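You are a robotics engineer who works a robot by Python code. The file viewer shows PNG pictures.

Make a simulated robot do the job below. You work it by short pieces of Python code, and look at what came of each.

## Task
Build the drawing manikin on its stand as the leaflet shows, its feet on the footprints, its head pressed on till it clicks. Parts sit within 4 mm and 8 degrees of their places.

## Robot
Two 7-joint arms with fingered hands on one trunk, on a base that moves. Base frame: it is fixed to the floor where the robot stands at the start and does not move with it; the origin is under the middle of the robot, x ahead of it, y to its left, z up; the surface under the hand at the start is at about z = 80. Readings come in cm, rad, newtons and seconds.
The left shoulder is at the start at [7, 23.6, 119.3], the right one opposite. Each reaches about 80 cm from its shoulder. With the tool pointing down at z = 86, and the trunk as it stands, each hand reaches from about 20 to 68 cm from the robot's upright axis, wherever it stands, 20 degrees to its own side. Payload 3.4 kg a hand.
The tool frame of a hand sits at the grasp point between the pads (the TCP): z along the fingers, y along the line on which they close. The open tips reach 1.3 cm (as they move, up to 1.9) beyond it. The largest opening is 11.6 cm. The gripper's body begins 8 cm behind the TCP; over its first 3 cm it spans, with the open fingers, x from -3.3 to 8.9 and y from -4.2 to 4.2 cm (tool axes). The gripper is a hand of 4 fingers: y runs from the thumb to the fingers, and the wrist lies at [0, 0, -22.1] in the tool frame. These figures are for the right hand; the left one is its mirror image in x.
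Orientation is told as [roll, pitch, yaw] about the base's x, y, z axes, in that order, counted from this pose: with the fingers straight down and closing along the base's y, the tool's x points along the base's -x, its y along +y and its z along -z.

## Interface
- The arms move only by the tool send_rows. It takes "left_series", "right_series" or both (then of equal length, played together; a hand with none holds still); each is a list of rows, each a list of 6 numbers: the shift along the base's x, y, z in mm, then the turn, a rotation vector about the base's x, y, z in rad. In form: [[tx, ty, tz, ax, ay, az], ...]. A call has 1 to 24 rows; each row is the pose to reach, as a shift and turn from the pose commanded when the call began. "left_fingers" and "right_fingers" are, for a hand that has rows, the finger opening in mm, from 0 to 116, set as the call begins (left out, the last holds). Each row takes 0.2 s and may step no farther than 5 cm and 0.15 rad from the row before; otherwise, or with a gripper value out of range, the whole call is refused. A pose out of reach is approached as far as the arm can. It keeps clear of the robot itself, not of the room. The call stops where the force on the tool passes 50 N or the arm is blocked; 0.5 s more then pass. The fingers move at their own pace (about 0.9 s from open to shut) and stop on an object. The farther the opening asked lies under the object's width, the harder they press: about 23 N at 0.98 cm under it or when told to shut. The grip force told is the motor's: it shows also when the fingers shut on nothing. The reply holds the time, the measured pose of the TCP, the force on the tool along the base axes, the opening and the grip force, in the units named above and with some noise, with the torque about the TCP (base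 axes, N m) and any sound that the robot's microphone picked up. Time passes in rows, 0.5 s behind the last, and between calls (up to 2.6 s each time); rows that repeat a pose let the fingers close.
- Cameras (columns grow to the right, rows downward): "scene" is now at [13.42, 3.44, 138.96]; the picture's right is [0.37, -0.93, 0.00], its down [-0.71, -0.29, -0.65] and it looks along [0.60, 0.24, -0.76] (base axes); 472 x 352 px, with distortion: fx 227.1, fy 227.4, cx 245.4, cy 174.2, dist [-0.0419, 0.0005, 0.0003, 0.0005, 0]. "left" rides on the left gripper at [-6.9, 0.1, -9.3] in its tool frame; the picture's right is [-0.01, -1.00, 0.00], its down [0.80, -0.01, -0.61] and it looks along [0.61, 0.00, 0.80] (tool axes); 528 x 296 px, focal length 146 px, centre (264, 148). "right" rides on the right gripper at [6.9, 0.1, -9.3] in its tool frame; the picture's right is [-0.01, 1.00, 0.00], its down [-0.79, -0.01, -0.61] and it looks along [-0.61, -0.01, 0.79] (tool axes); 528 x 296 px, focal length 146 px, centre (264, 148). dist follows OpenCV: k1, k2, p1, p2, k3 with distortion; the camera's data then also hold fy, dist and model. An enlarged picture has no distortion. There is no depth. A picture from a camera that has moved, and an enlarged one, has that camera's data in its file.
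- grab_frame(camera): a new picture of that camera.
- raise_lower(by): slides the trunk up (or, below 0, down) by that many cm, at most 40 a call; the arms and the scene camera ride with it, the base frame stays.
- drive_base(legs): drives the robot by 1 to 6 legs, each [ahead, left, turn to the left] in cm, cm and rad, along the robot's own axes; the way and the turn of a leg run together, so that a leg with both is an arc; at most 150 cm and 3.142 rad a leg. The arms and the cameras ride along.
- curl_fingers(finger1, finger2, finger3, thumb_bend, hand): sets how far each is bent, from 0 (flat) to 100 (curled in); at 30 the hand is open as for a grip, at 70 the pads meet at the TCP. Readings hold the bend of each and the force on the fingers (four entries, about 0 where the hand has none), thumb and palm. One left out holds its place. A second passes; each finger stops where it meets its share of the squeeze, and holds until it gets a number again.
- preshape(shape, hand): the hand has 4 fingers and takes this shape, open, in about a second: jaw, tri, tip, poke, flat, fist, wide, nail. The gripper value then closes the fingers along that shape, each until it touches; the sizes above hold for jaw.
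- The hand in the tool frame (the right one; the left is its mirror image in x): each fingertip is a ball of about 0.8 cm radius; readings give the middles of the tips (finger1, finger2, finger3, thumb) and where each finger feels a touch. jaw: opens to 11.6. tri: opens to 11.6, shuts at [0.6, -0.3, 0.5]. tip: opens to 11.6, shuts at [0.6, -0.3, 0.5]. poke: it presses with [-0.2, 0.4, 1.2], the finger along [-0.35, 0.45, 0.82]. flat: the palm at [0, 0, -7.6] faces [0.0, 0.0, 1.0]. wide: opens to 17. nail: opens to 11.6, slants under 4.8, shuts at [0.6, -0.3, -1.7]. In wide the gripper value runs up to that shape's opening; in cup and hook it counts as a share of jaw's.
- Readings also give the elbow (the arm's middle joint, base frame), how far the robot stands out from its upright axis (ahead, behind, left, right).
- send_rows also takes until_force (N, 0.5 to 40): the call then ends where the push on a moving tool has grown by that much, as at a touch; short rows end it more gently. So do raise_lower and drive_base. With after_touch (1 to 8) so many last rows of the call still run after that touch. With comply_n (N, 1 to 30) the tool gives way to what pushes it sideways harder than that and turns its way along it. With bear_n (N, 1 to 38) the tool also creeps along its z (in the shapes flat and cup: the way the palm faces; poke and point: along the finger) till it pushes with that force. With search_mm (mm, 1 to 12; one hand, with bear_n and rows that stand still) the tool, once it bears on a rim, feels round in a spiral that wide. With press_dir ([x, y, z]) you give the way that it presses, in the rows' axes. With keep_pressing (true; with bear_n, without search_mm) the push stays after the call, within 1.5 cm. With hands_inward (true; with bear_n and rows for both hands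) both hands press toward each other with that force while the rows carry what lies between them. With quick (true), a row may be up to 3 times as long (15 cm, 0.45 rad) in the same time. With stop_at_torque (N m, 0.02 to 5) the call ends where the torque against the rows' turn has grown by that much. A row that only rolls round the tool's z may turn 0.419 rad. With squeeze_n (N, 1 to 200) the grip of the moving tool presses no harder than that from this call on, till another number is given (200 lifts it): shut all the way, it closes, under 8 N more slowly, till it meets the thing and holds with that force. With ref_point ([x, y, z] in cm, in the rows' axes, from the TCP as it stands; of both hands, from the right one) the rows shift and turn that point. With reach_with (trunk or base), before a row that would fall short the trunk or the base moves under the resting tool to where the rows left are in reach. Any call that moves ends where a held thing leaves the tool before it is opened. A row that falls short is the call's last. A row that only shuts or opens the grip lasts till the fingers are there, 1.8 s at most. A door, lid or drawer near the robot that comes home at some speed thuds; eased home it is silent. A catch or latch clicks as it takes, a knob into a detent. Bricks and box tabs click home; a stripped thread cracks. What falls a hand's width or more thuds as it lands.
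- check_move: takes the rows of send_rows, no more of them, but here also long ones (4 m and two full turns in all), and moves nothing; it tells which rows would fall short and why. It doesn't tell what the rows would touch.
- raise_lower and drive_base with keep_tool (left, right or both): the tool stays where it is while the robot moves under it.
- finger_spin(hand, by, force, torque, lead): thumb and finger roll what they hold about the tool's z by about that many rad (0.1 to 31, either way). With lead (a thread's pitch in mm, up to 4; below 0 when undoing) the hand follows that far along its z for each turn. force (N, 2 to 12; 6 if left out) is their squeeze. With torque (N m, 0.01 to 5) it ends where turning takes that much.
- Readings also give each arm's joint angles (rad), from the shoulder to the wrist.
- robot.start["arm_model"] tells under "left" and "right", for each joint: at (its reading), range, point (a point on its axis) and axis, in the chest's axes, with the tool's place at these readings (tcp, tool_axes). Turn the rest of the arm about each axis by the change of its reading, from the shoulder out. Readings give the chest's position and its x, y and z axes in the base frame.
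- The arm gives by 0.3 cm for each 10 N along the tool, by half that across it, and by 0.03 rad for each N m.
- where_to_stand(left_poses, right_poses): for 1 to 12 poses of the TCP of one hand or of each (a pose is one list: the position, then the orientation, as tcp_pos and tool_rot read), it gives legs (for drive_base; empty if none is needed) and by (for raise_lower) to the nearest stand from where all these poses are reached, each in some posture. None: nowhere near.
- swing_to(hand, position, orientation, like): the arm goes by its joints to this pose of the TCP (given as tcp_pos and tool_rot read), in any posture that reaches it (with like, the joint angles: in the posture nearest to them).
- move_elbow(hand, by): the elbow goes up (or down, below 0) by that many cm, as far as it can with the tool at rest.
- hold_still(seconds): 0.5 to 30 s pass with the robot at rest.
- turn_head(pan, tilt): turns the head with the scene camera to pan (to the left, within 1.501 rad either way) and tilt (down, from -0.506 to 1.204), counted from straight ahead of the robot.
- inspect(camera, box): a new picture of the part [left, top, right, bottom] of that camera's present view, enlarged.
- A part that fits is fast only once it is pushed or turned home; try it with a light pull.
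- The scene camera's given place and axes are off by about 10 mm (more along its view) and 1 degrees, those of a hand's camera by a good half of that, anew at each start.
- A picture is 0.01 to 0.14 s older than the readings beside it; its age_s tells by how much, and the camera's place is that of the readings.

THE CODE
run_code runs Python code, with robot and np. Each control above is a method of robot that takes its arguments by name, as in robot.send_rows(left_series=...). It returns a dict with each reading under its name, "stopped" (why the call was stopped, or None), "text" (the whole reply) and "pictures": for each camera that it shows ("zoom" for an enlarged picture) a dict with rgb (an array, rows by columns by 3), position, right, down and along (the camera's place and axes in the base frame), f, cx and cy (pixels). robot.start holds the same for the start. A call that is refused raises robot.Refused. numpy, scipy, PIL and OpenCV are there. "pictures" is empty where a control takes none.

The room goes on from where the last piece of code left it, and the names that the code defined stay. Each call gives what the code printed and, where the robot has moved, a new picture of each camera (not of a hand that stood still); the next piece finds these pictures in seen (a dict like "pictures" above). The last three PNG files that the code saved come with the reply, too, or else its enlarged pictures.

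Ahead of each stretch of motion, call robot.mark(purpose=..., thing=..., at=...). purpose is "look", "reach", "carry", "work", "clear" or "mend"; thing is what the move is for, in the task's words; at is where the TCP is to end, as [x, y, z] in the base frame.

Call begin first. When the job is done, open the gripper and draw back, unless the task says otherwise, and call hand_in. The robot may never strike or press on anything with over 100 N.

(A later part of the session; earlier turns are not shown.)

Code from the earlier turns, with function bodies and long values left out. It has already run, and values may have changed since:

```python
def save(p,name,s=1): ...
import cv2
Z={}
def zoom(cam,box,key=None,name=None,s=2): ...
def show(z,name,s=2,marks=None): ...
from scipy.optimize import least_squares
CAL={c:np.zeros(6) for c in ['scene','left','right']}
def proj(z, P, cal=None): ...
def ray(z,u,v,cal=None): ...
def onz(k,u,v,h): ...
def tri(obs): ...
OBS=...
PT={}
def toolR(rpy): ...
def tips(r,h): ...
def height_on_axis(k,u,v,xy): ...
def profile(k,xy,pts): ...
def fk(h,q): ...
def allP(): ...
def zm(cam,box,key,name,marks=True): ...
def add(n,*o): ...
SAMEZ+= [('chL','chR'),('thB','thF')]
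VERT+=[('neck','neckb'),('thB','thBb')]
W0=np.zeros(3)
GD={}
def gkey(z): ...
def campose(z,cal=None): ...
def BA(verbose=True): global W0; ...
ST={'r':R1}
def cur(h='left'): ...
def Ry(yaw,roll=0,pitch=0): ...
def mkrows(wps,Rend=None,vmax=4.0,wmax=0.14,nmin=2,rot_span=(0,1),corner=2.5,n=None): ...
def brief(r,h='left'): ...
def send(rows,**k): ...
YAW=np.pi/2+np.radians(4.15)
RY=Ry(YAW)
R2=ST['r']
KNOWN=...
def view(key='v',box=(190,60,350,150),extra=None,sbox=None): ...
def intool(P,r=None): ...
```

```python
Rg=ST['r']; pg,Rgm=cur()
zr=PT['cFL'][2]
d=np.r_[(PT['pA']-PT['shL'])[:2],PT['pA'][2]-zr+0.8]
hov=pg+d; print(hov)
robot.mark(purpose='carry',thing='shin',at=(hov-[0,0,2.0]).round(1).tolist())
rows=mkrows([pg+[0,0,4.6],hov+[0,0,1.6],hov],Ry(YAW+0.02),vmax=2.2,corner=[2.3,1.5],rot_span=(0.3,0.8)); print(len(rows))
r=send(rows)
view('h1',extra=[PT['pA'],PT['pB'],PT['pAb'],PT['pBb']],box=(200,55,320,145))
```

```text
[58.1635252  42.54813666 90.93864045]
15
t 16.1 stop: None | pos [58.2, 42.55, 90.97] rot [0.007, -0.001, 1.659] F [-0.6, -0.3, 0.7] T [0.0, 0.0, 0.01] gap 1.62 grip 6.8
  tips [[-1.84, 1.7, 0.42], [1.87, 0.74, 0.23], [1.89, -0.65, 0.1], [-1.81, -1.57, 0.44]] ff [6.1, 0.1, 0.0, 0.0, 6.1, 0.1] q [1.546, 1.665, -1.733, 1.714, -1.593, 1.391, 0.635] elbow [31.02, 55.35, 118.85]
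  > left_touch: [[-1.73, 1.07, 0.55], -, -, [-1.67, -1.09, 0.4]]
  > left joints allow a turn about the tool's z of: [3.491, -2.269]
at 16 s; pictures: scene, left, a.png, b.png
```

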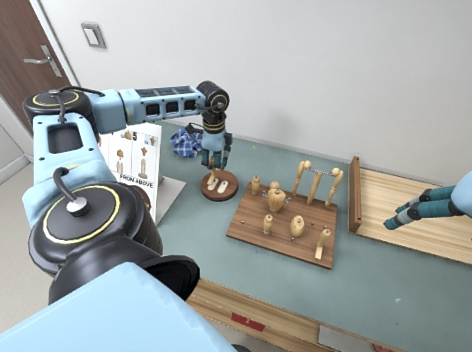

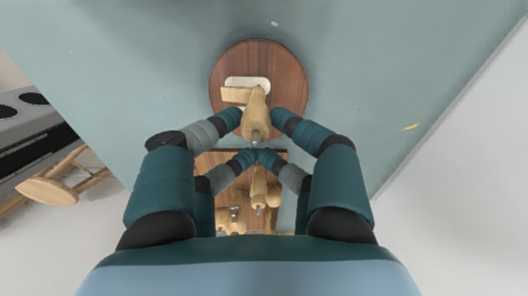

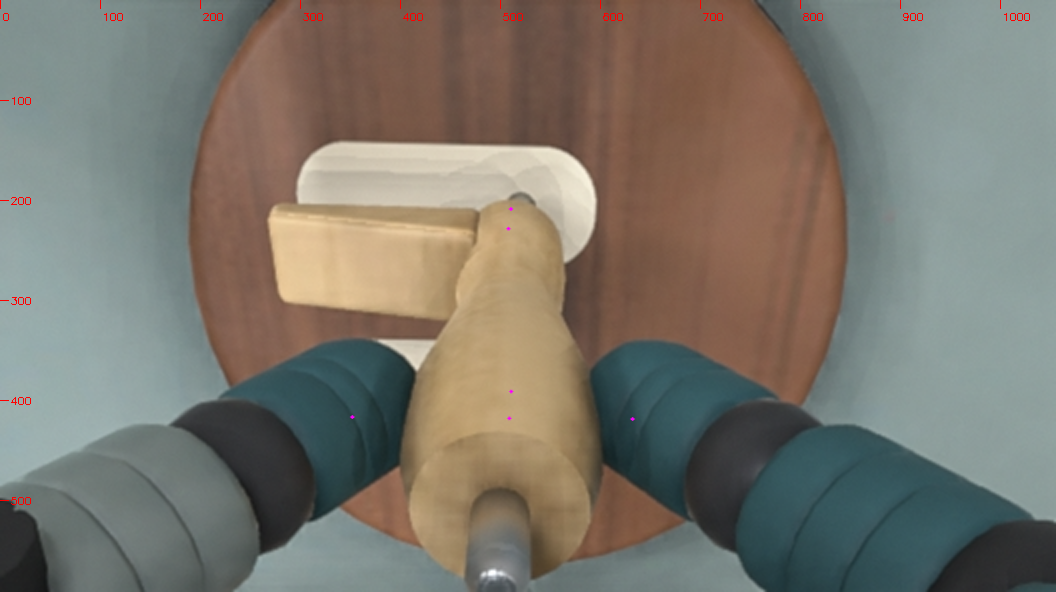

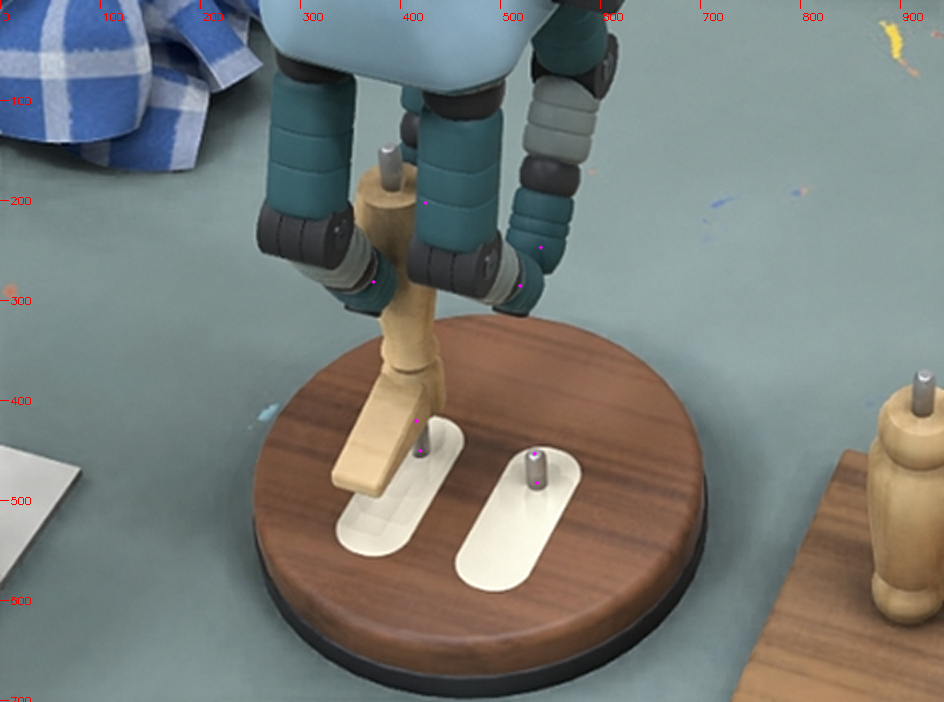

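```python
z=zoom('left',(190,60,350,150),'h1l2')
a=np.array(Z['g2l']['rgb']).astype(np.uint8); b=np.array(z['rgb']).astype(np.uint8)
show(z,'a.png')
z=zoom('left',(212,62,300,111),'h1l3'); show(z,'b.png',marks=proj(z,[PT['pA'],PT['pAb']])/2-0.5); print(proj(z,[PT['pA'],PT['pAb']]))
def white_contours(k,thr=None):
    im=cv2.resize(np.array(Z[k]['rgb']).astype(np.uint8),None,fx=2,fy=2,interpolation=cv2.INTER_CUBIC)
    bl=im[...,2].astype(int); m=((bl>(thr or 135))&(im[...,0].astype(int)>bl+3)&(im[...,0].astype(int)-bl<45)).astype(np.uint8)
    m=cv2.morphologyEx(m,cv2.MORPH_OPEN,np.ones((5,5),np.uint8))
    cs,_=cv2.findContours(m,cv2.RETR_EXTERNAL,cv2.CHAIN_APPROX_NONE)
    return [c[:,0,:]+0.5 for c in cs if cv2.contourArea(c)>3000]
zs=PT['pAb'][2]
def stad(Q,x0):
    def f(x):
        c,s=np.cos(x[2]),np.sin(x[2]); q=(Q-x[:2])@np.array([[c,-s],[s,c]]); return np.hypot(np.maximum(np.abs(q[:,0])-x[3],0),q[:,1])-x[4]
    return least_squares(f,x0,loss='cauchy',f_scale=0.02).x
for k in ['l3','r1','s1','s10','h1s','h1l3']:
    for c in white_contours(k):
        Q=np.array([onz(k,u,v,zs)[:2] for u,v in c[::3]]); m=Q.mean(0)
        for nm in ['pA','pB']:
            if np.linalg.norm(m-PT[nm][:2]-[-1.3,-0.1])<1.2:
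                x=stad(Q,np.r_[PT[nm][:2]-[1.3,0.1],0.07,1.7,1.0]); print(k,nm,(x[:2]-PT[nm][:2]).round(3),np.degrees(x[2]).round(2),x[3:].round(3))
```

```text
[[540.26998093 334.84458409]
 [544.79220848 299.1637707 ]]
l3 pA [-1.382 -0.119] 4.06 [1.643 1.054]
l3 pB [-1.313 -0.128] 4.56 [1.688 0.99 ]
r1 pB [-1.337 -0.12 ] 4.27 [1.674 1.055]
r1 pA [-1.33  -0.123] 4.06 [1.677 1.044]
s1 pB [-0.129 -0.026] 2.81 [0.46  0.973]
s1 pA [-1.346 -0.107] 4.12 [1.691 0.955]
s10 pB [-1.334 -0.112] 4.03 [1.662 0.962]
s10 pA [-1.369 -0.123] 3.86 [1.659 0.979]
h1s pB [-1.346 -0.132] 4.17 [1.679 1.057]
h1s pA [-1.346 -0.132] 4.45 [1.684 1.046]
h1l3 pA [-1.147 -0.032] 4.21 [1.736 0.988]
at 16 s; pictures: a.png, b.png
```

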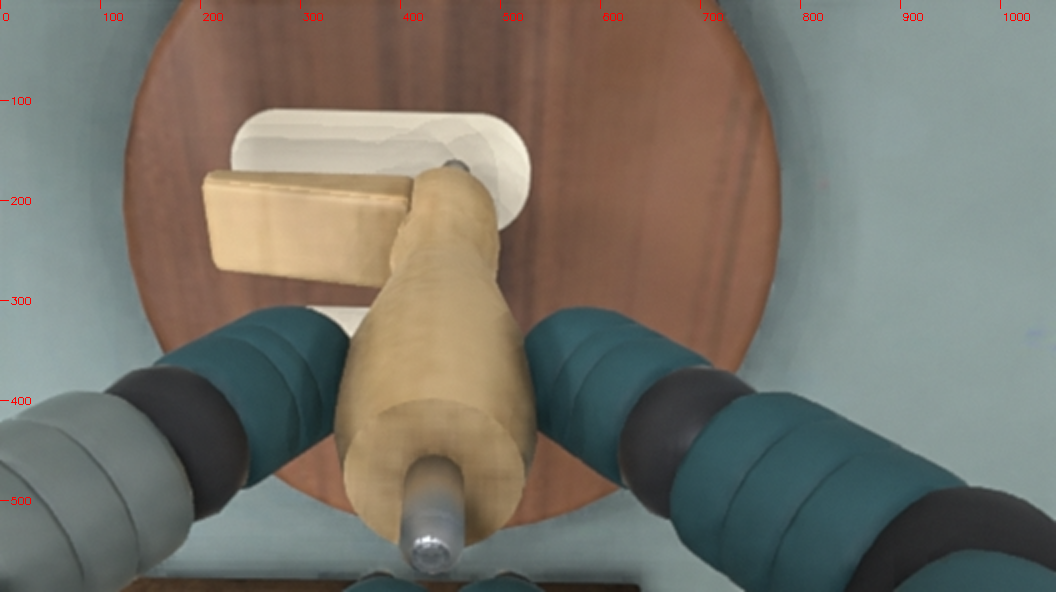

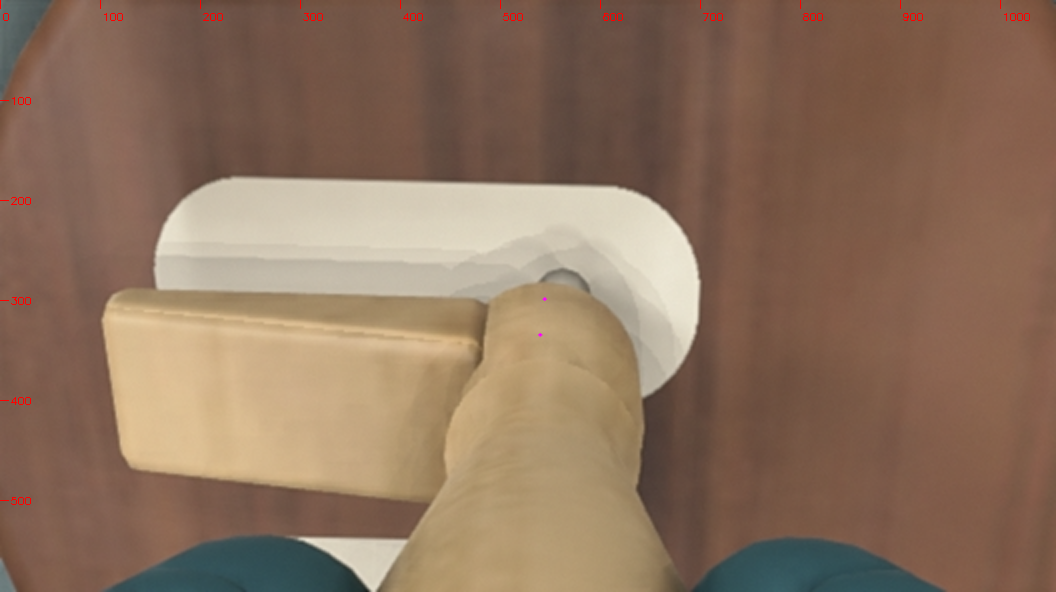

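```python
def tocam(k,P):
    p,R=campose(Z[k]); return (np.array(P)-p)@R
def fromcam(k,q):
    p,R=campose(Z[k]); return p+R@q
zr=PT['cFL'][2]
sock0=np.r_[PT['shL'][:2],zr]
uv=proj(Z['g1l'],sock0); print(uv)
s_now=fromcam('h1l2',tocam('g1l',sock0)); print(s_now)
s_now=onz('h1l2',uv[0]-6,uv[1]+9,s_now[2]); print('socket',s_now)
peg=onz('h1l3',563,293,PT['pAb'][2]); print('peg',peg, 'by print',PT['pA'][:2]+[0.2,0.09])
print('scene check: top peg ray at z',onz('h1s',388,148,s_now[2]+PT['shL'][2]-zr), 'hand',onz('h1l2',431,554,s_now[2]+PT['shL'][2]-zr))
print('pB scene',onz('h1s',535,453,PT['pB'][2]),PT['pB'])
```

```text
[451.00357122 208.42599732]
[58.11413912 44.55459132 84.43680448]
socket [58.02546937 44.39909365 84.43680448]
peg [58.14850424 44.56145718 82.31828528] by print [58.15730249 44.58436679]
scene check: top peg ray at z [57.94865029 44.380341   93.83752293] hand [58.13406454 44.34972714 93.83752293]
pB scene [58.24801875 40.90341535 83.56225807] [58.22546591 40.8993916  83.56225807]
at 16 s; pictures: none, as the robot has not moved
```

```python
def down(dx,dy,dz,step=3.0,rot=(0,0,0),first=2.0,**k):
    n=int(np.ceil((dz-first)/step)); rows=[[dx,dy,-first,*rot]]+[[dx,dy,-first-(dz-first)*(i+1)/n,*rot] for i in range(n)]
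    p0=cur()[0]; r=send(rows,**k); print('  moved',(cur()[0]-p0).round(2)); return r
robot.mark(purpose='carry',thing='shin',at=[58.3,42.7,88.85])
r=down(1.3,1.4,23,until_force=4)
view('i1',extra=[PT['pA'],PT['pB'],PT['pAb'],PT['pBb']])
```

```text
t 18.2 stop: None | pos [58.14, 42.8, 88.68] rot [0.007, -0.001, 1.657] F [-0.6, -0.4, 1.3] T [-0.01, -0.02, 0.0] gap 1.62 grip 6.9
  tips [[-1.84, 1.7, 0.42], [1.87, 0.74, 0.23], [1.89, -0.65, 0.1], [-1.81, -1.57, 0.44]] ff [6.2, 0.0, 0.0, 0.0, 6.2, 0.1] q [1.504, 1.648, -1.763, 1.689, -1.595, 1.316, 0.628] elbow [31.13, 55.4, 118.66]
  > left_touch: [[-1.74, 1.13, 0.4], -, -, [-1.73, -1.06, 0.52]]
  > left joints allow a turn about the tool's z of: [3.491, -2.269]
  moved [-0.06  0.25 -2.29]
at 18 s; pictures: scene, left, a.png, b.png
```

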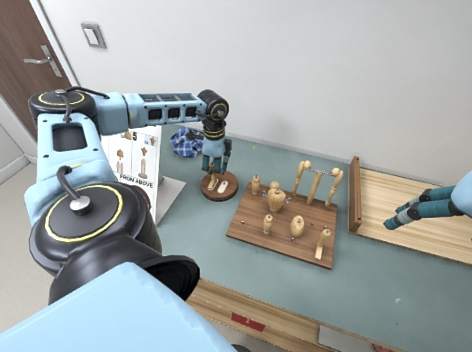

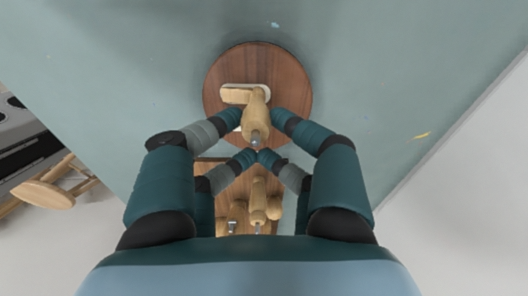

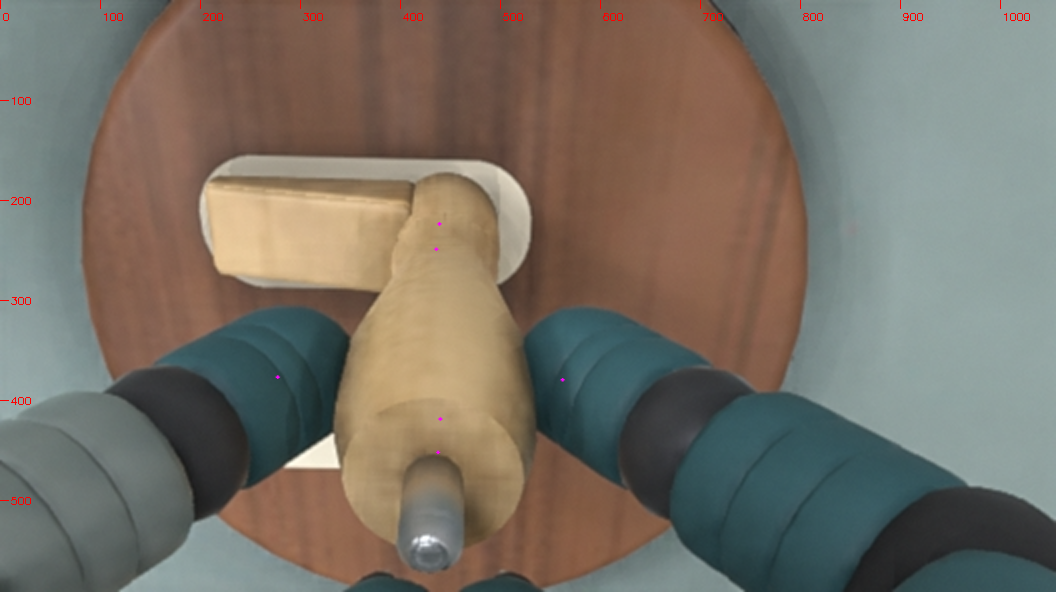

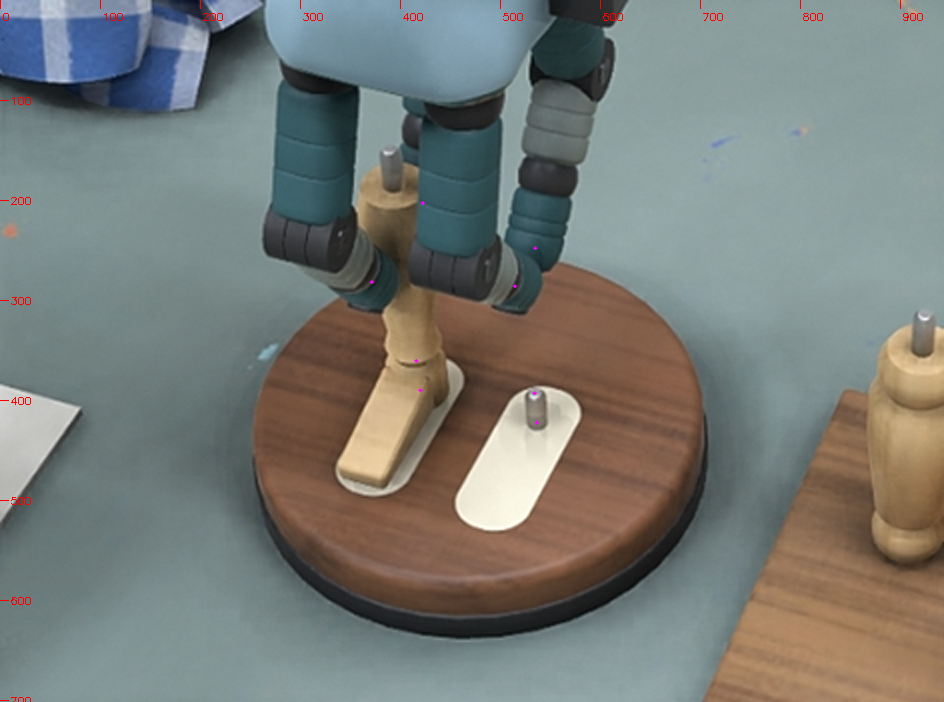

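```python
r=send([[0,0,-1.5,0,0,0],[0,0,-3,0,0,0]],until_force=3)
```

```text
t 19.3 stop: stopped in row 2 (left hand): the force on the tool changed by as much as was asked; the commanded pose now lies on the row's line, as far along as the tool got | pos [58.26, 42.59, 88.54] rot [0.009, -0.002, 1.659] F [-0.3, -0.5, 1.2] T [0.05, 0.02, 0.0] gap 1.77 grip 15.1
  tips [[-1.9, 1.48, 0.4], [1.95, 0.63, 0.0], [1.92, -0.54, -0.09], [-1.82, -1.6, 0.31]] ff [13.3, 0.0, 0.1, 0.0, 13.1, 0.0] q [1.501, 1.644, -1.761, 1.684, -1.593, 1.316, 0.628] elbow [31.56, 55.02, 118.93]
  > left_touch: [[-1.74, 1.08, 0.36], -, -, [-1.66, -1.14, 0.39]]
  > left joints allow a turn about the tool's z of: [3.491, -2.269]
  > stopped in row 2 (left hand): the force on the tool changed by as much as was asked; the commanded pose now lies on the row's line, as far along as the tool got
at 19 s; pictures: scene
```

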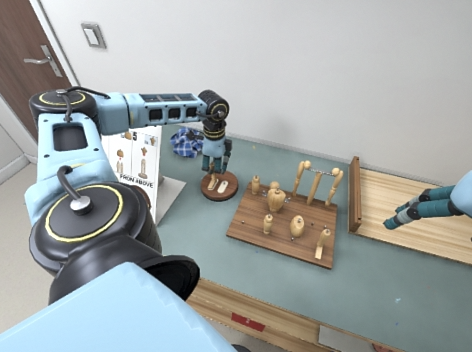

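```python
p0,_=cur()
gR=np.r_[PT['shR'][:2],PT['shRb'][2]-2.0+0.4]+1.9*RY[:,0]
rows=[[0,0,0,0,0,0]]*1+mkrows([p0+[0,0,8],gR+[0,0,9],gR],RY,vmax=4.2,corner=[4,4.5]); print(len(rows),gR)
print(robot.check_move(left_series=rows)['text'])
print(tips(ST['r'],'right').round(1))
print(np.array(rows)[:,:3].round(0).tolist())
```

```text
18 [48.95751084  4.73411704 87.84457004]
every row is in reach
left fingertips at the last pose, as now bent (base frame): [[47.2, 6.6, 87.4], [48.5, 2.9, 87.8], [49.6, 3.0, 87.9], [50.4, 6.9, 87.5]]
[[ 38.3   1.8 111.9]
 [ 41.6  -0.  111.9]
 [ 35.3 -11.6 112. ]
 [ 31.9  -9.8 111.9]]
[[0.0, 0.0, 0.0], [0.0, 0.0, 5.0], [0.0, 0.0, 19.0], [-0.0, -0.0, 44.0], [-3.0, -14.0, 73.0], [-13.0, -52.0, 80.0], [-23.0, -93.0, 81.0], [-33.0, -133.0, 81.0], [-43.0, -173.0, 81.0], [-52.0, -213.0, 82.0], [-62.0, -253.0, 82.0], [-72.0, -294.0, 82.0], [-82.0, -334.0, 83.0], [-91.0, -370.0, 69.0], [-93.0, -379.0, 37.0], [-93.0, -379.0, 13.0], [-93.0, -379.0, -2.0], [-93.0, -379.0, -7.0]]
at 19 s; pictures: scene
```

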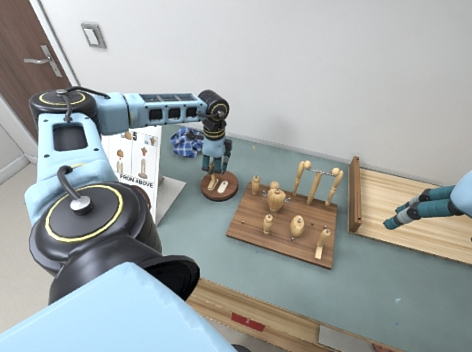

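```python
robot.mark(purpose='reach',thing='shin',at=gR.round(1).tolist())
r=send([[0,0,0,0,0,0]]+rows,left_fingers=42)
view('g3',extra=[PT['shR'],PT['shRb']])
print(proj(Z['g3l'],[PT['shR'],PT['shRb']]))
zm('scene',[180,140,258,198],'s15','c.png',False)
```

```text
t 24.4 stop: None | pos [49.02, 4.9, 87.95] rot [-0.008, 0.003, 1.641] F [0.8, -0.3, -0.4] T [-0.02, -0.01, 0.02] gap 4.15 grip 0.1
  tips [[-1.9, 2.84, 0.38], [1.87, 2.96, 0.36], [1.87, -2.83, 0.4], [-1.88, -2.92, 0.49]] ff [0.0, 0.1, 0.1, 0.0, 0.1, 0.0] q [1.442, 0.712, -1.693, 1.738, -1.712, 1.381, 1.614] elbow [44.85, 34.64, 116.23]
  > left joints allow a turn about the tool's z of: [4.538, -1.396]
[[432.08085862 545.29791344]
 [434.57160138 470.35836595]]
s15 {'pA': (413, 474), 'pB': (531, 507), 'pAb': (417, 504), 'pBb': (533, 536), 'thB': (918, 428), 'thBb': (917, 462), 'cBL': (842, 503)}
at 24 s; pictures: scene, left, a.png, b.png, c.png
```

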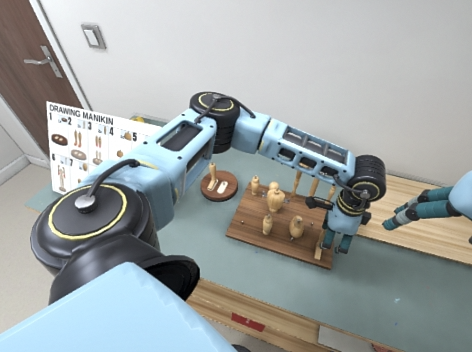

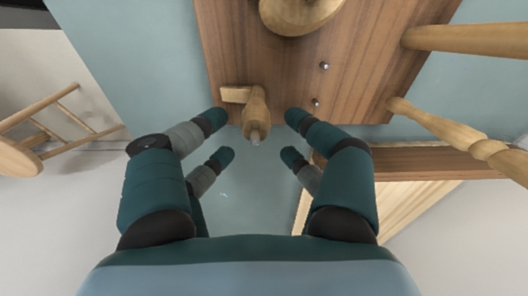

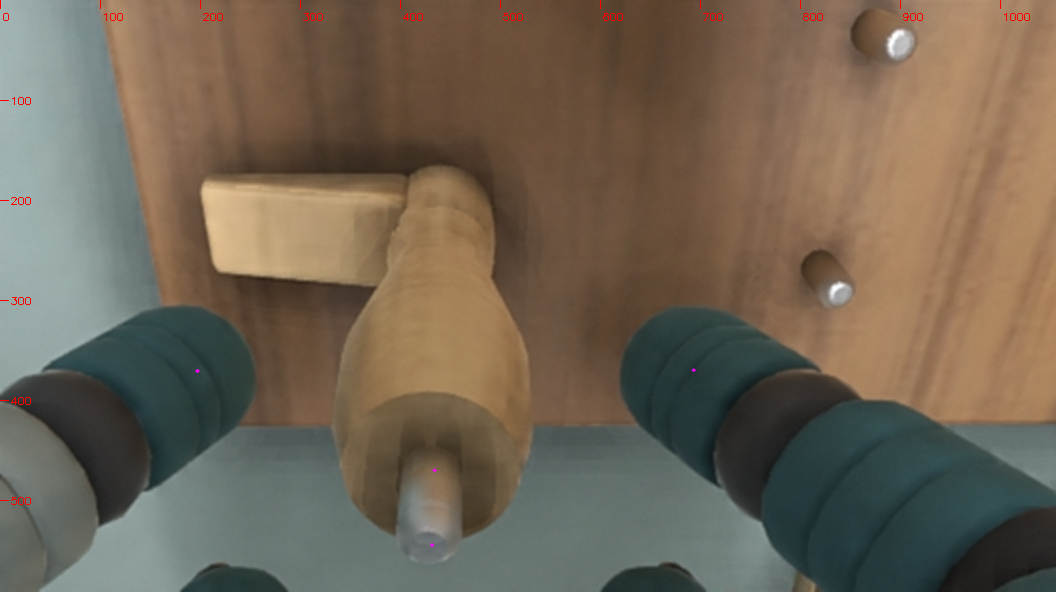

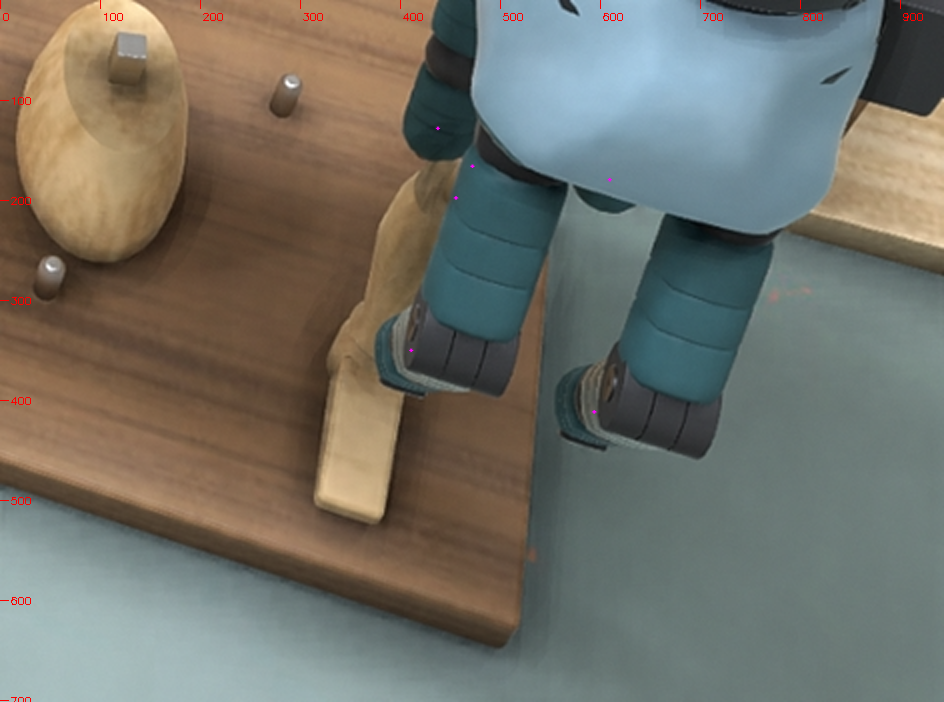

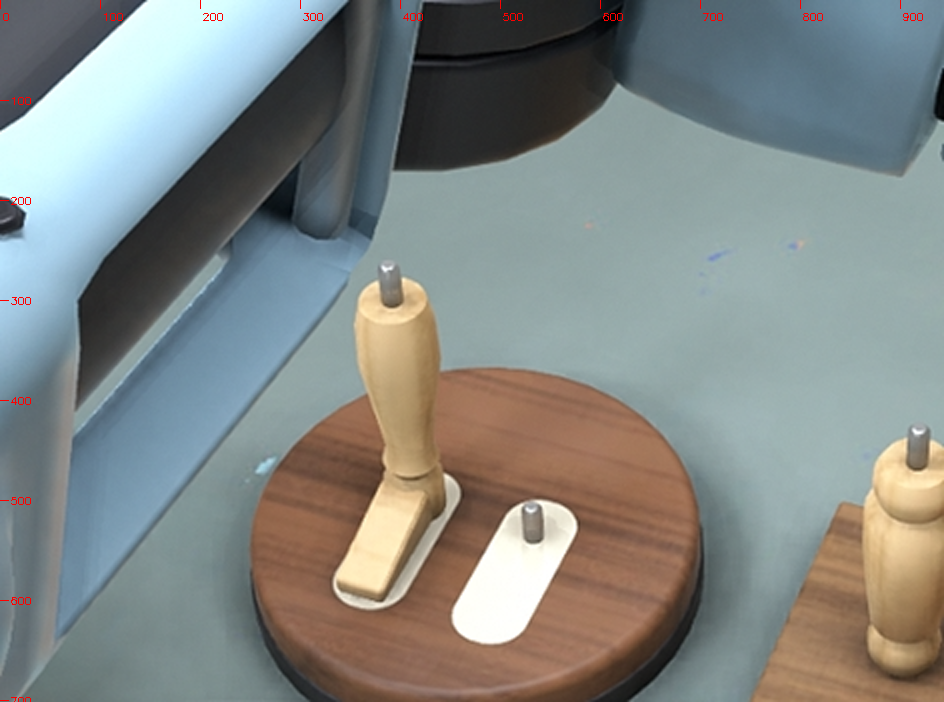

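```python
add('shR',('g3l',428,545)); add('shRb',('g3l',432,466)); add('sp2',('g3l',901,44)); add('sp3',('g3l',840,293))
import inspect as _i
def BA(verbose=True):
    global W0
    names=[n for n in OBS if len(OBS[n])>1]; cams=['scene','left','right']
    keys=sorted({o[0] for n in names for o in OBS[n]}|{k[0] for k in KNOWN})
    for k in keys: campose(Z[k])
    gs=sorted({Z[k]['g'] for k in keys}); ng=len(gs); o=21+6*ng
    x0=np.concatenate([CAL[c] for c in cams]+[W0]+[GD.get(g,np.zeros(6)) for g in gs]+[PT[n] if n in PT else tri(OBS[n]) for n in names])
    byk={k:np.array([(i,u,v) for i,n in enumerate(names) for kk,u,v in OBS[n] if kk==k]) for k in keys}
    ix={n:i for i,n in enumerate(names)}
    def un(x):
        cal={c:x[6*i:6*i+6] for i,c in enumerate(cams)}; cal['W0']=x[18:21]; cal['GD']={g:x[21+6*i:27+6*i] for i,g in enumerate(gs)}
        return cal,x[o:].reshape(-1,3)
    def res(x):
        cal,P=un(x); r=[]
        for k in keys:
            a=byk[k]
            if not len(a): continue
            Q=P[a[:,0].astype(int)]; z=Z[k]
            sg=np.hypot(1.2,2*z['f']*0.012/np.linalg.norm(Q-z['position'],axis=1))
            r.append(((np.atleast_2d(proj(z,Q,cal))-a[:,1:])/sg[:,None]).ravel())
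        c0=dict(cal,GD={})
        for k,u,v,Q,sg in KNOWN: r.append((proj(Z[k],Q,c0)-[u,v])/sg)
        r.append([(P[ix[a],2]-P[ix[b],2])/0.02 for a,b in SAMEZ if a in ix and b in ix])
        for a,b in VERT:
            if a in ix and b in ix: r.append((P[ix[a],:2]-P[ix[b],:2])/0.02)
        for c in cams:
            s=1 if c=='scene' else 0.6
            r+=[cal[c][:3]/(s*np.array([0.5,0.5,0.9])),cal[c][3:]/(s*0.011)]
        r.append(cal['W0']/[0.2,0.2,0.004])
        for g in gs: r.append(cal['GD'][g]/(np.array([.03,.03,.03,.0012,.0012,.0012]) if g[0]=='scene' else np.array([.08,.08,.08,.002,.002,.002])))
        return np.concatenate(r)
    s=least_squares(res,x0,loss='soft_l1',x_scale='jac',max_nfev=15); cal,P=un(s.x); CAL.update({c:cal[c].copy() for c in cams}); W0=cal['W0'].copy(); GD.update(cal['GD']); PT.update({n:P[i].copy() for i,n in enumerate(names)})
    print('cost',round(s.cost,1),'n',len(s.fun)-len(x0),'W0',W0.round(3))
    for i,c in enumerate(cams): print(c,CAL[c][:3].round(2),np.degrees(CAL[c][3:]).round(2))
    for i,n in enumerate(names):
        bad=[(k,)+tuple((proj(Z[k],P[i])-[u,v]).round(0).astype(int).tolist()) for k,u,v in OBS[n] if np.abs(proj(Z[k],P[i])-[u,v]).max()>3.5]
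        if verbose is True or (verbose and n in verbose) or bad: print(n,P[i].round(2),bad)
add('pAb',('h1l3',563,293),('h1s',421,452)); add('pB',('h1s',535,453),('s15',531,506)); add('pBb',('h1s',537,483),('s15',533,536))
BA(['pA','pB','pAb','shR','shRb','cFL','org'])
r=send([[0,0,0,0,0,0]]*2,left_fingers=8,squeeze_n=15)
zoom('left',(190,60,350,150),'g4l','c.png')
pg,_=cur(); zr=PT['cFL'][2]
d=np.r_[(PT['pB']-PT['shR'])[:2],PT['pB'][2]-zr+0.7]; hov=pg+d
robot.mark(purpose='carry',thing='shin',at=(hov-[0,0,2.0]).round(1).tolist())
rows=mkrows([pg+[0,0,12.5],np.r_[hov[:2],pg[2]+12.5],hov],RY,vmax=4.0,corner=[6,4],rot_span=(0.2,0.8)); print(len(rows)); print((np.array(rows)[:,:3]/10+pg).round(1).tolist())
```

```text
cost 52.8 n 230 W0 [-0.024 -0.019 -0.   ]
scene [ 0.46 -0.34 -0.6 ] [-0.04  0.59 -0.95]
left [ 0.38  0.33 -0.29] [-0.57  0.93  0.45]
right [ 0.19 -0.39 -0.61] [ 0.43 -0.03  0.08]
pA [57.98 44.52 83.54] []
pB [58.25 40.92 83.54] []
pAb [57.99 44.51 82.29] []
shR [48.82  6.64 90.73] []
shRb [48.82  6.64 89.41] []
cFL [41.98 32.12 81.33] []
org [46.7   2.03 80.  ] []
t 25.9 stop: None | pos [49.03, 4.93, 87.96] rot [-0.008, 0.003, 1.641] F [0.1, 1.0, 0.2] T [-0.01, 0.01, 0.01] gap 1.35 grip 14.5
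  tips [[-1.9, 1.73, 0.46], [1.85, 0.49, 0.11], [1.94, -0.52, 0.1], [-1.83, -1.39, 0.44]] ff [13.9, 0.1, 0.0, 0.1, 13.8, 0.1] q [1.442, 0.714, -1.693, 1.74, -1.714, 1.381, 1.614] elbow [44.85, 34.64, 116.23]
  > left_mean force: [-0.02, -0.15, 0.22]
  > left_touch: [[-1.72, 1.18, 0.48], -, -, [-1.74, -0.8, 0.42]]
  > right_mean force: [-0.12, 0.04, -0.09]
  > left joints allow a turn about the tool's z of: [4.538, -1.396]
18
[[49.0, 4.9, 88.4], [49.0, 4.9, 89.7], [49.0, 4.9, 91.9], [49.0, 5.0, 95.1], [49.4, 6.1, 98.7], [50.3, 9.5, 100.4], [51.3, 13.3, 100.5], [52.4, 17.2, 100.5], [53.5, 21.0, 100.5], [54.5, 24.9, 100.5], [55.6, 28.7, 100.5], [56.6, 32.6, 100.5], [57.7, 36.4, 100.4], [58.4, 39.0, 97.9], [58.5, 39.2, 94.9], [58.5, 39.2, 92.6], [58.5, 39.2, 91.3], [58.5, 39.2, 90.9]]
at 26 s; pictures: scene, left, c.png
```

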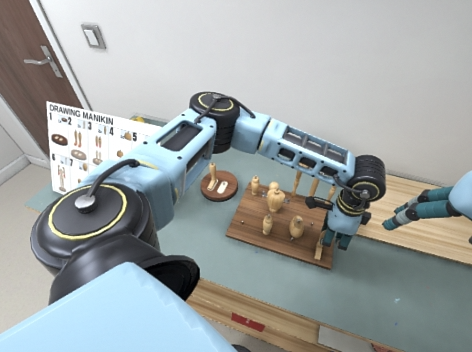

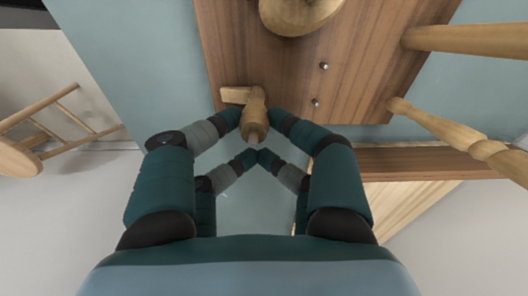

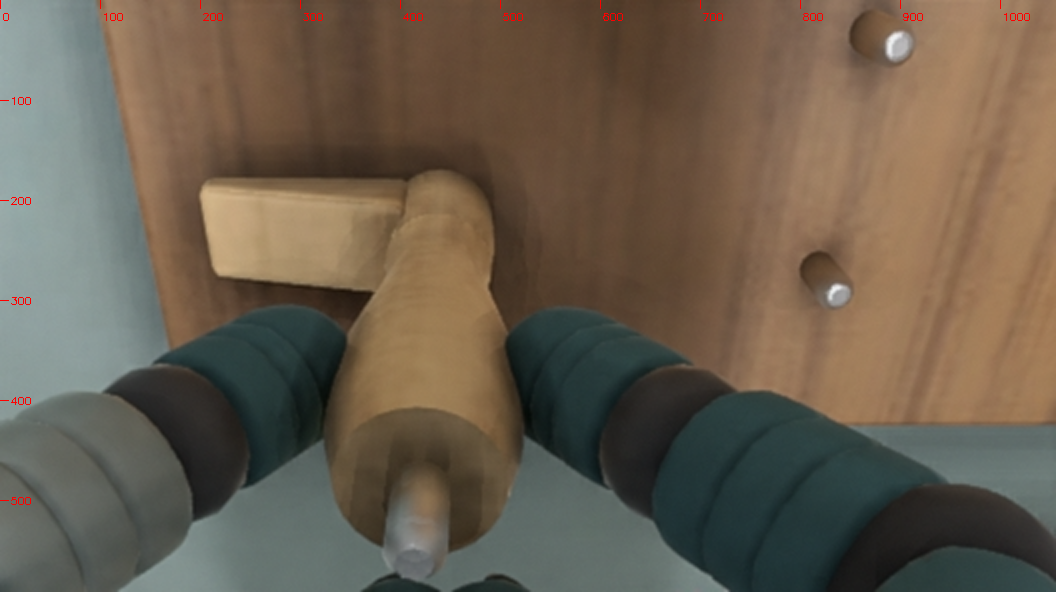

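```python
r=send(rows)
view('h2',extra=[PT['pB'],PT['pBb']])
z=zoom('left',(212,62,300,111),'h2l3'); show(z,'c.png',marks=proj(z,[PT['pB'],PT['pBb']])/2-0.5); print(proj(z,[PT['pB'],PT['pBb']]))
```

```text
t 29.9 stop: None | pos [58.34, 39.08, 90.8] rot [0.0, 0.001, 1.646] F [-0.6, -0.6, 0.9] T [-0.01, 0.03, 0.02] gap 1.35 grip 13.5
  tips [[-1.9, 1.73, 0.46], [1.85, 0.49, 0.11], [1.94, -0.52, 0.1], [-1.83, -1.39, 0.44]] ff [12.7, 0.0, 0.0, 0.1, 12.5, 0.1] q [1.379, 1.6, -1.578, 1.744, -1.599, 1.372, 0.717] elbow [32.61, 54.79, 118.91]
  > left_touch: [[-1.61, 1.16, 0.56], -, -, [-1.7, -0.92, 0.42]]
  > left joints allow a turn about the tool's z of: [3.665, -2.269]
[[551.99787635 361.24268965]
 [554.56623088 322.59198841]]
at 30 s; pictures: scene, left, a.png, b.png, c.png
```

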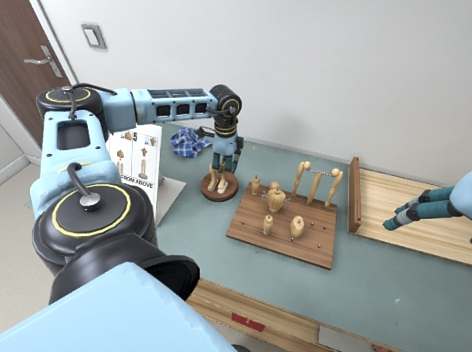

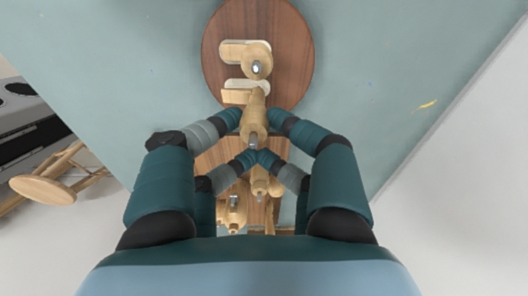

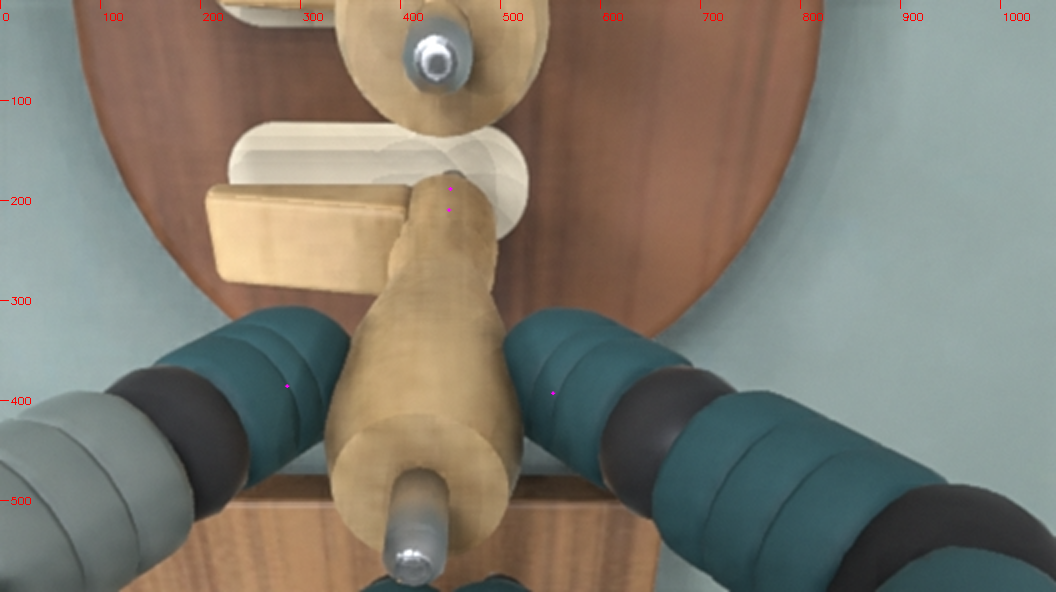

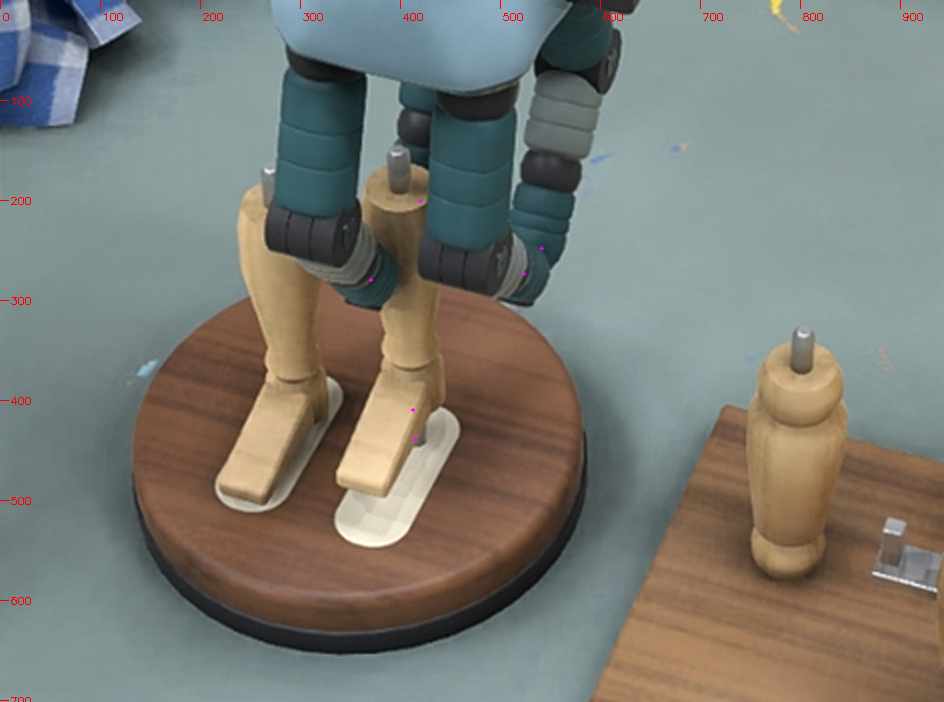

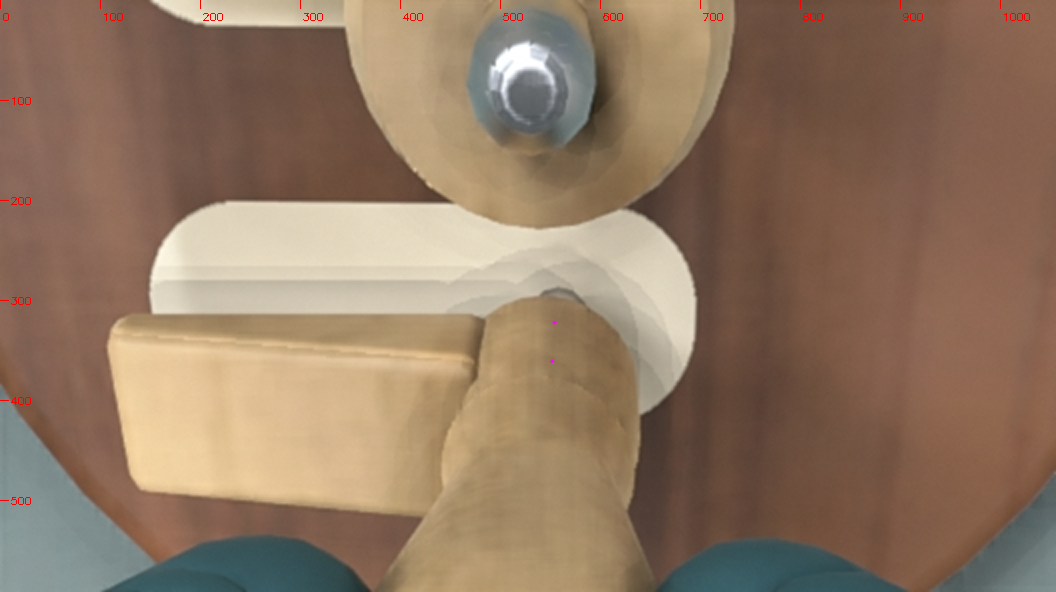

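```python
zr=PT['cFL'][2]
sock0=np.r_[PT['shR'][:2],zr]
uv=proj(Z['g3l'],sock0); s_now=fromcam('h2l',tocam('g3l',sock0))
s_now=onz('h2l',uv[0]+4,uv[1]+9.5,s_now[2]); print('socket',s_now)
peg=onz('h2l3',560,313,PT['pBb'][2]); print('peg',peg, peg-s_now)
print('top',onz('h2l',411,568,s_now[2]+PT['shL'][2]-zr),onz('h2s',398,149,s_now[2]+PT['shL'][2]-zr))
print('kA',tri([('h2l3',530,93),('s15',388,265)]))
```

```text
socket [58.21160085 40.87199531 84.15326109]
peg [58.30276955 41.01538665 82.29965522] [ 0.09116869  0.14339134 -1.85360588]
top [58.07793649 40.74007993 93.55008792] [58.14116458 40.73394919 93.55008792]
kA [58.06475445 44.56464422 91.48547717]
at 30 s; pictures: none, as the robot has not moved
```

```python
r=down(0.9,1.2,25,until_force=4)
view('i2',extra=[PT['pB'],PT['pBb']])
```

```text
t 32.4 stop: stopped in row 9 (left hand): the force on the tool changed by as much as was asked; the commanded pose now lies on the row's line, as far along as the tool got | pos [58.51, 39.25, 88.68] rot [0.0, 0.001, 1.645] F [2.0, 0.6, 1.7] T [0.03, 0.02, -0.04] gap 1.42 grip 14.8
  tips [[-1.85, 1.56, 0.43], [1.85, 0.49, 0.11], [1.94, -0.52, 0.1], [-1.89, -1.5, 0.44]] ff [14.0, 0.0, 0.0, 0.0, 14.8, 0.1] q [1.34, 1.585, -1.599, 1.723, -1.607, 1.311, 0.714] elbow [32.91, 54.67, 119.21]
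  > left_touch: [[-1.65, 1.2, 0.43], -, -, [-1.67, -0.92, 0.44]]
  > left joints allow a turn about the tool's z of: [3.665, -2.269]
  > stopped in row 9 (left hand): the force on the tool changed by as much as was asked; the commanded pose now lies on the row's line, as far along as the tool got
  moved [ 0.17  0.17 -2.12]
at 32 s; pictures: scene, left, a.png, b.png
```

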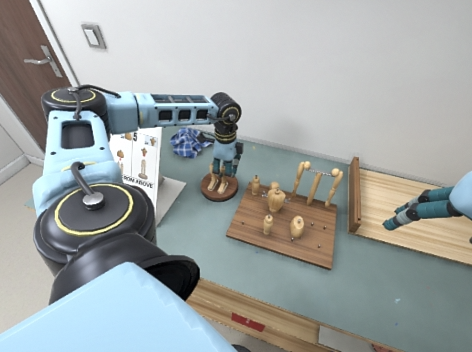

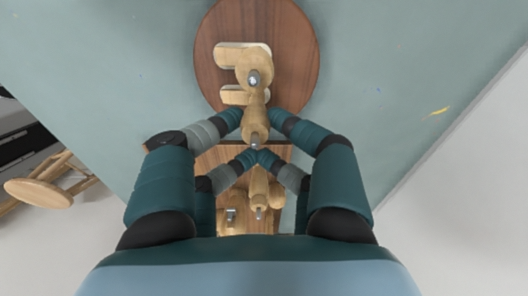

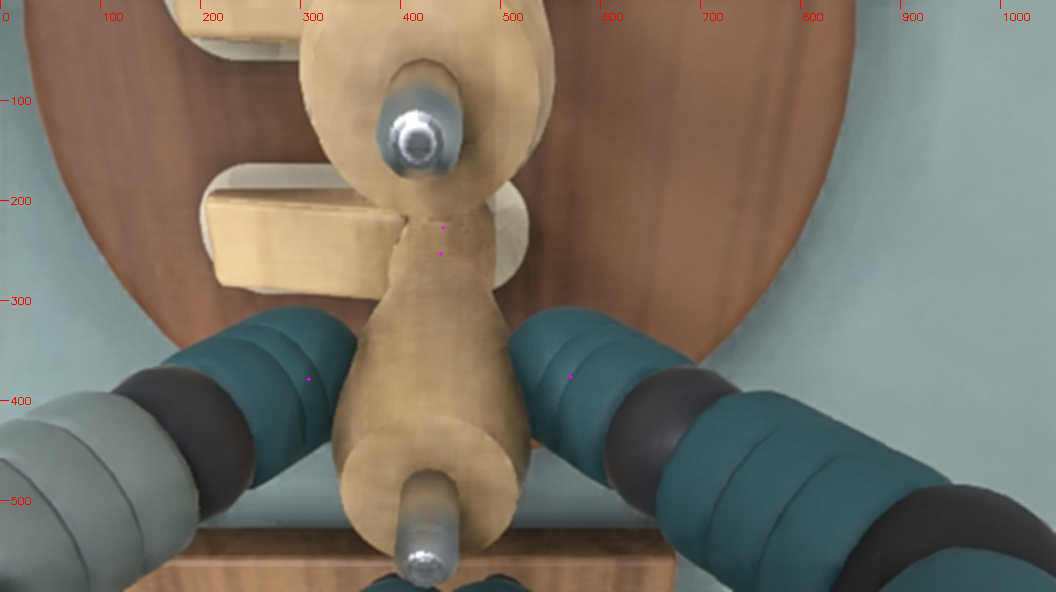

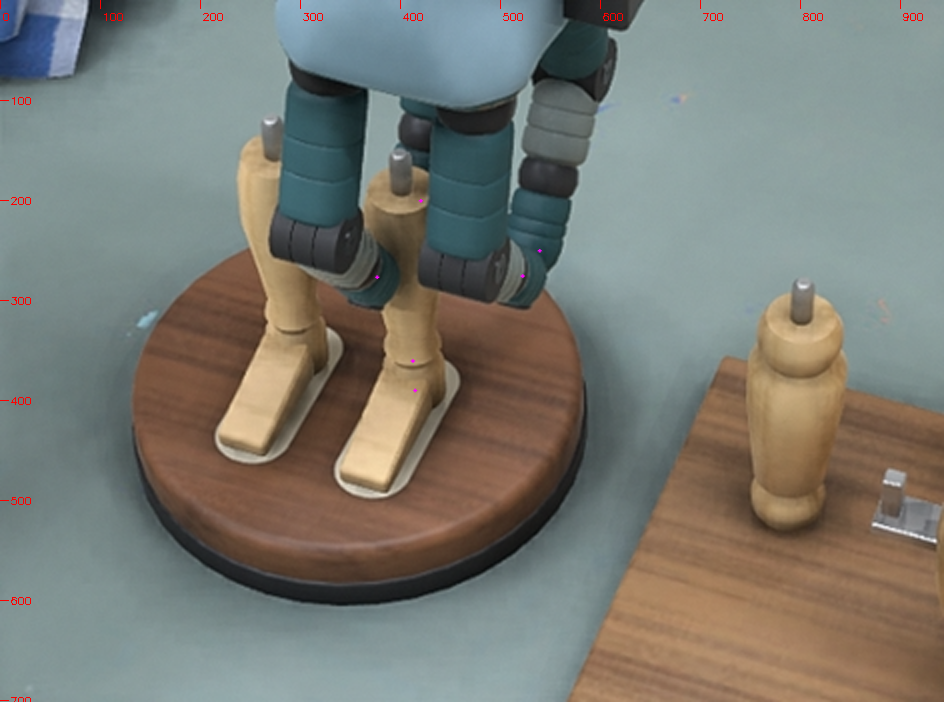

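```python
def on_toolx(k,u,v,r,x):
    p,d=ray(Z[k],u,v); R=toolR(r['left_tool_rot']); p=(p-r['left_tcp_pos'])@R; d=d@R; return p+d*(x-p[0])/d[0]
print('knuckle open44',on_toolx('s14',411,348,R2,-0.8),on_toolx('s14',601,402,R2,3.0))
print('knuckle shut',on_toolx('i2s',349,239,ST['r'],-0.8),on_toolx('i2s',497,268,ST['r'],3.0))
print('box corner',on_toolx('s14',806,68,R2,5.0),on_toolx('s14',722,55,R2,3.3))
add('kA',('h2l3',530,93),('s15',388,265),('i2l',418,144),('i2s',271,121))
p0,_=cur()
gT=np.r_[PT['thF'][:2],PT['thFb'][2]-2.9+0.4]+1.88*RY[:,0]
rows=[[0,0,0,0,0,0]]*2+mkrows([p0+[0,0,7.5],np.r_[gT[:2],p0[2]+7.5],gT],RY,vmax=4.0,corner=[3.5,4.0]); print(len(rows),gT)
print((np.array(rows)[:,:3]/10+p0).round(1).tolist())
```

```text
knuckle open44 [-0.8         5.61083925 -4.897945  ] [ 3.          6.34089745 -5.86342435]
knuckle shut [-0.8         4.95428299 -4.5882179 ] [ 3.          4.84448498 -4.81911835]
box corner [  5.           1.82217959 -10.559238  ] [ 3.3         0.70605234 -9.25464879]
15 [47.35654216 19.70689911 86.7322892 ]
[[58.5, 39.2, 88.7], [58.5, 39.2, 88.7], [58.5, 39.2, 89.3], [58.5, 39.2, 91.0], [58.4, 39.1, 93.9], [57.1, 36.9, 96.1], [55.3, 33.6, 96.2], [53.4, 30.3, 96.2], [51.6, 27.1, 96.2], [49.7, 23.8, 96.2], [47.9, 20.7, 95.3], [47.4, 19.7, 91.9], [47.4, 19.7, 89.0], [47.4, 19.7, 87.3], [47.4, 19.7, 86.7]]
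at 32 s; pictures: none, as the robot has not moved
```

```python
robot.mark(purpose='reach',thing='thigh',at=gT.round(1).tolist())
r=send(rows,left_fingers=43)
view('g5',extra=[PT['thF'],PT['thFb'],np.r_[PT['thF'][:2],zr]],box=(190,70,350,160))
print(proj(Z['g5l'],[PT['thF'],PT['thFb'],np.r_[PT['thF'][:2],zr]]))
zm('scene',[180,140,258,198],'s16','c.png',False)
```

```text
t 36.8 stop: None | pos [47.35, 19.75, 86.71] rot [0.0, 0.001, 1.646] F [0.5, 0.2, -0.4] T [-0.02, -0.03, 0.01] gap 4.27 grip 0.2
  tips [[-1.89, 2.99, 0.45], [1.96, 2.98, 0.5], [1.91, -2.92, 0.44], [-1.86, -2.98, 0.55]] ff [0.0, 0.0, 0.1, 0.0, 0.1, 0.0] q [1.274, 1.251, -1.595, 2.124, -1.817, 1.358, 1.473] elbow [39.53, 48.56, 116.21]
  > left joints allow a turn about the tool's z of: [4.363, -1.571]
[[436.58790117 550.33824521]
 [439.43144516 458.23932292]
 [452.02540522 171.24805308]]
s16 {'pA': (414, 472), 'pB': (533, 504), 'pAb': (419, 501), 'pBb': (535, 533), 'thB': (921, 425), 'thBb': (920, 459), 'cBL': (844, 501)}
at 37 s; pictures: scene, left, a.png, b.png, c.png
```

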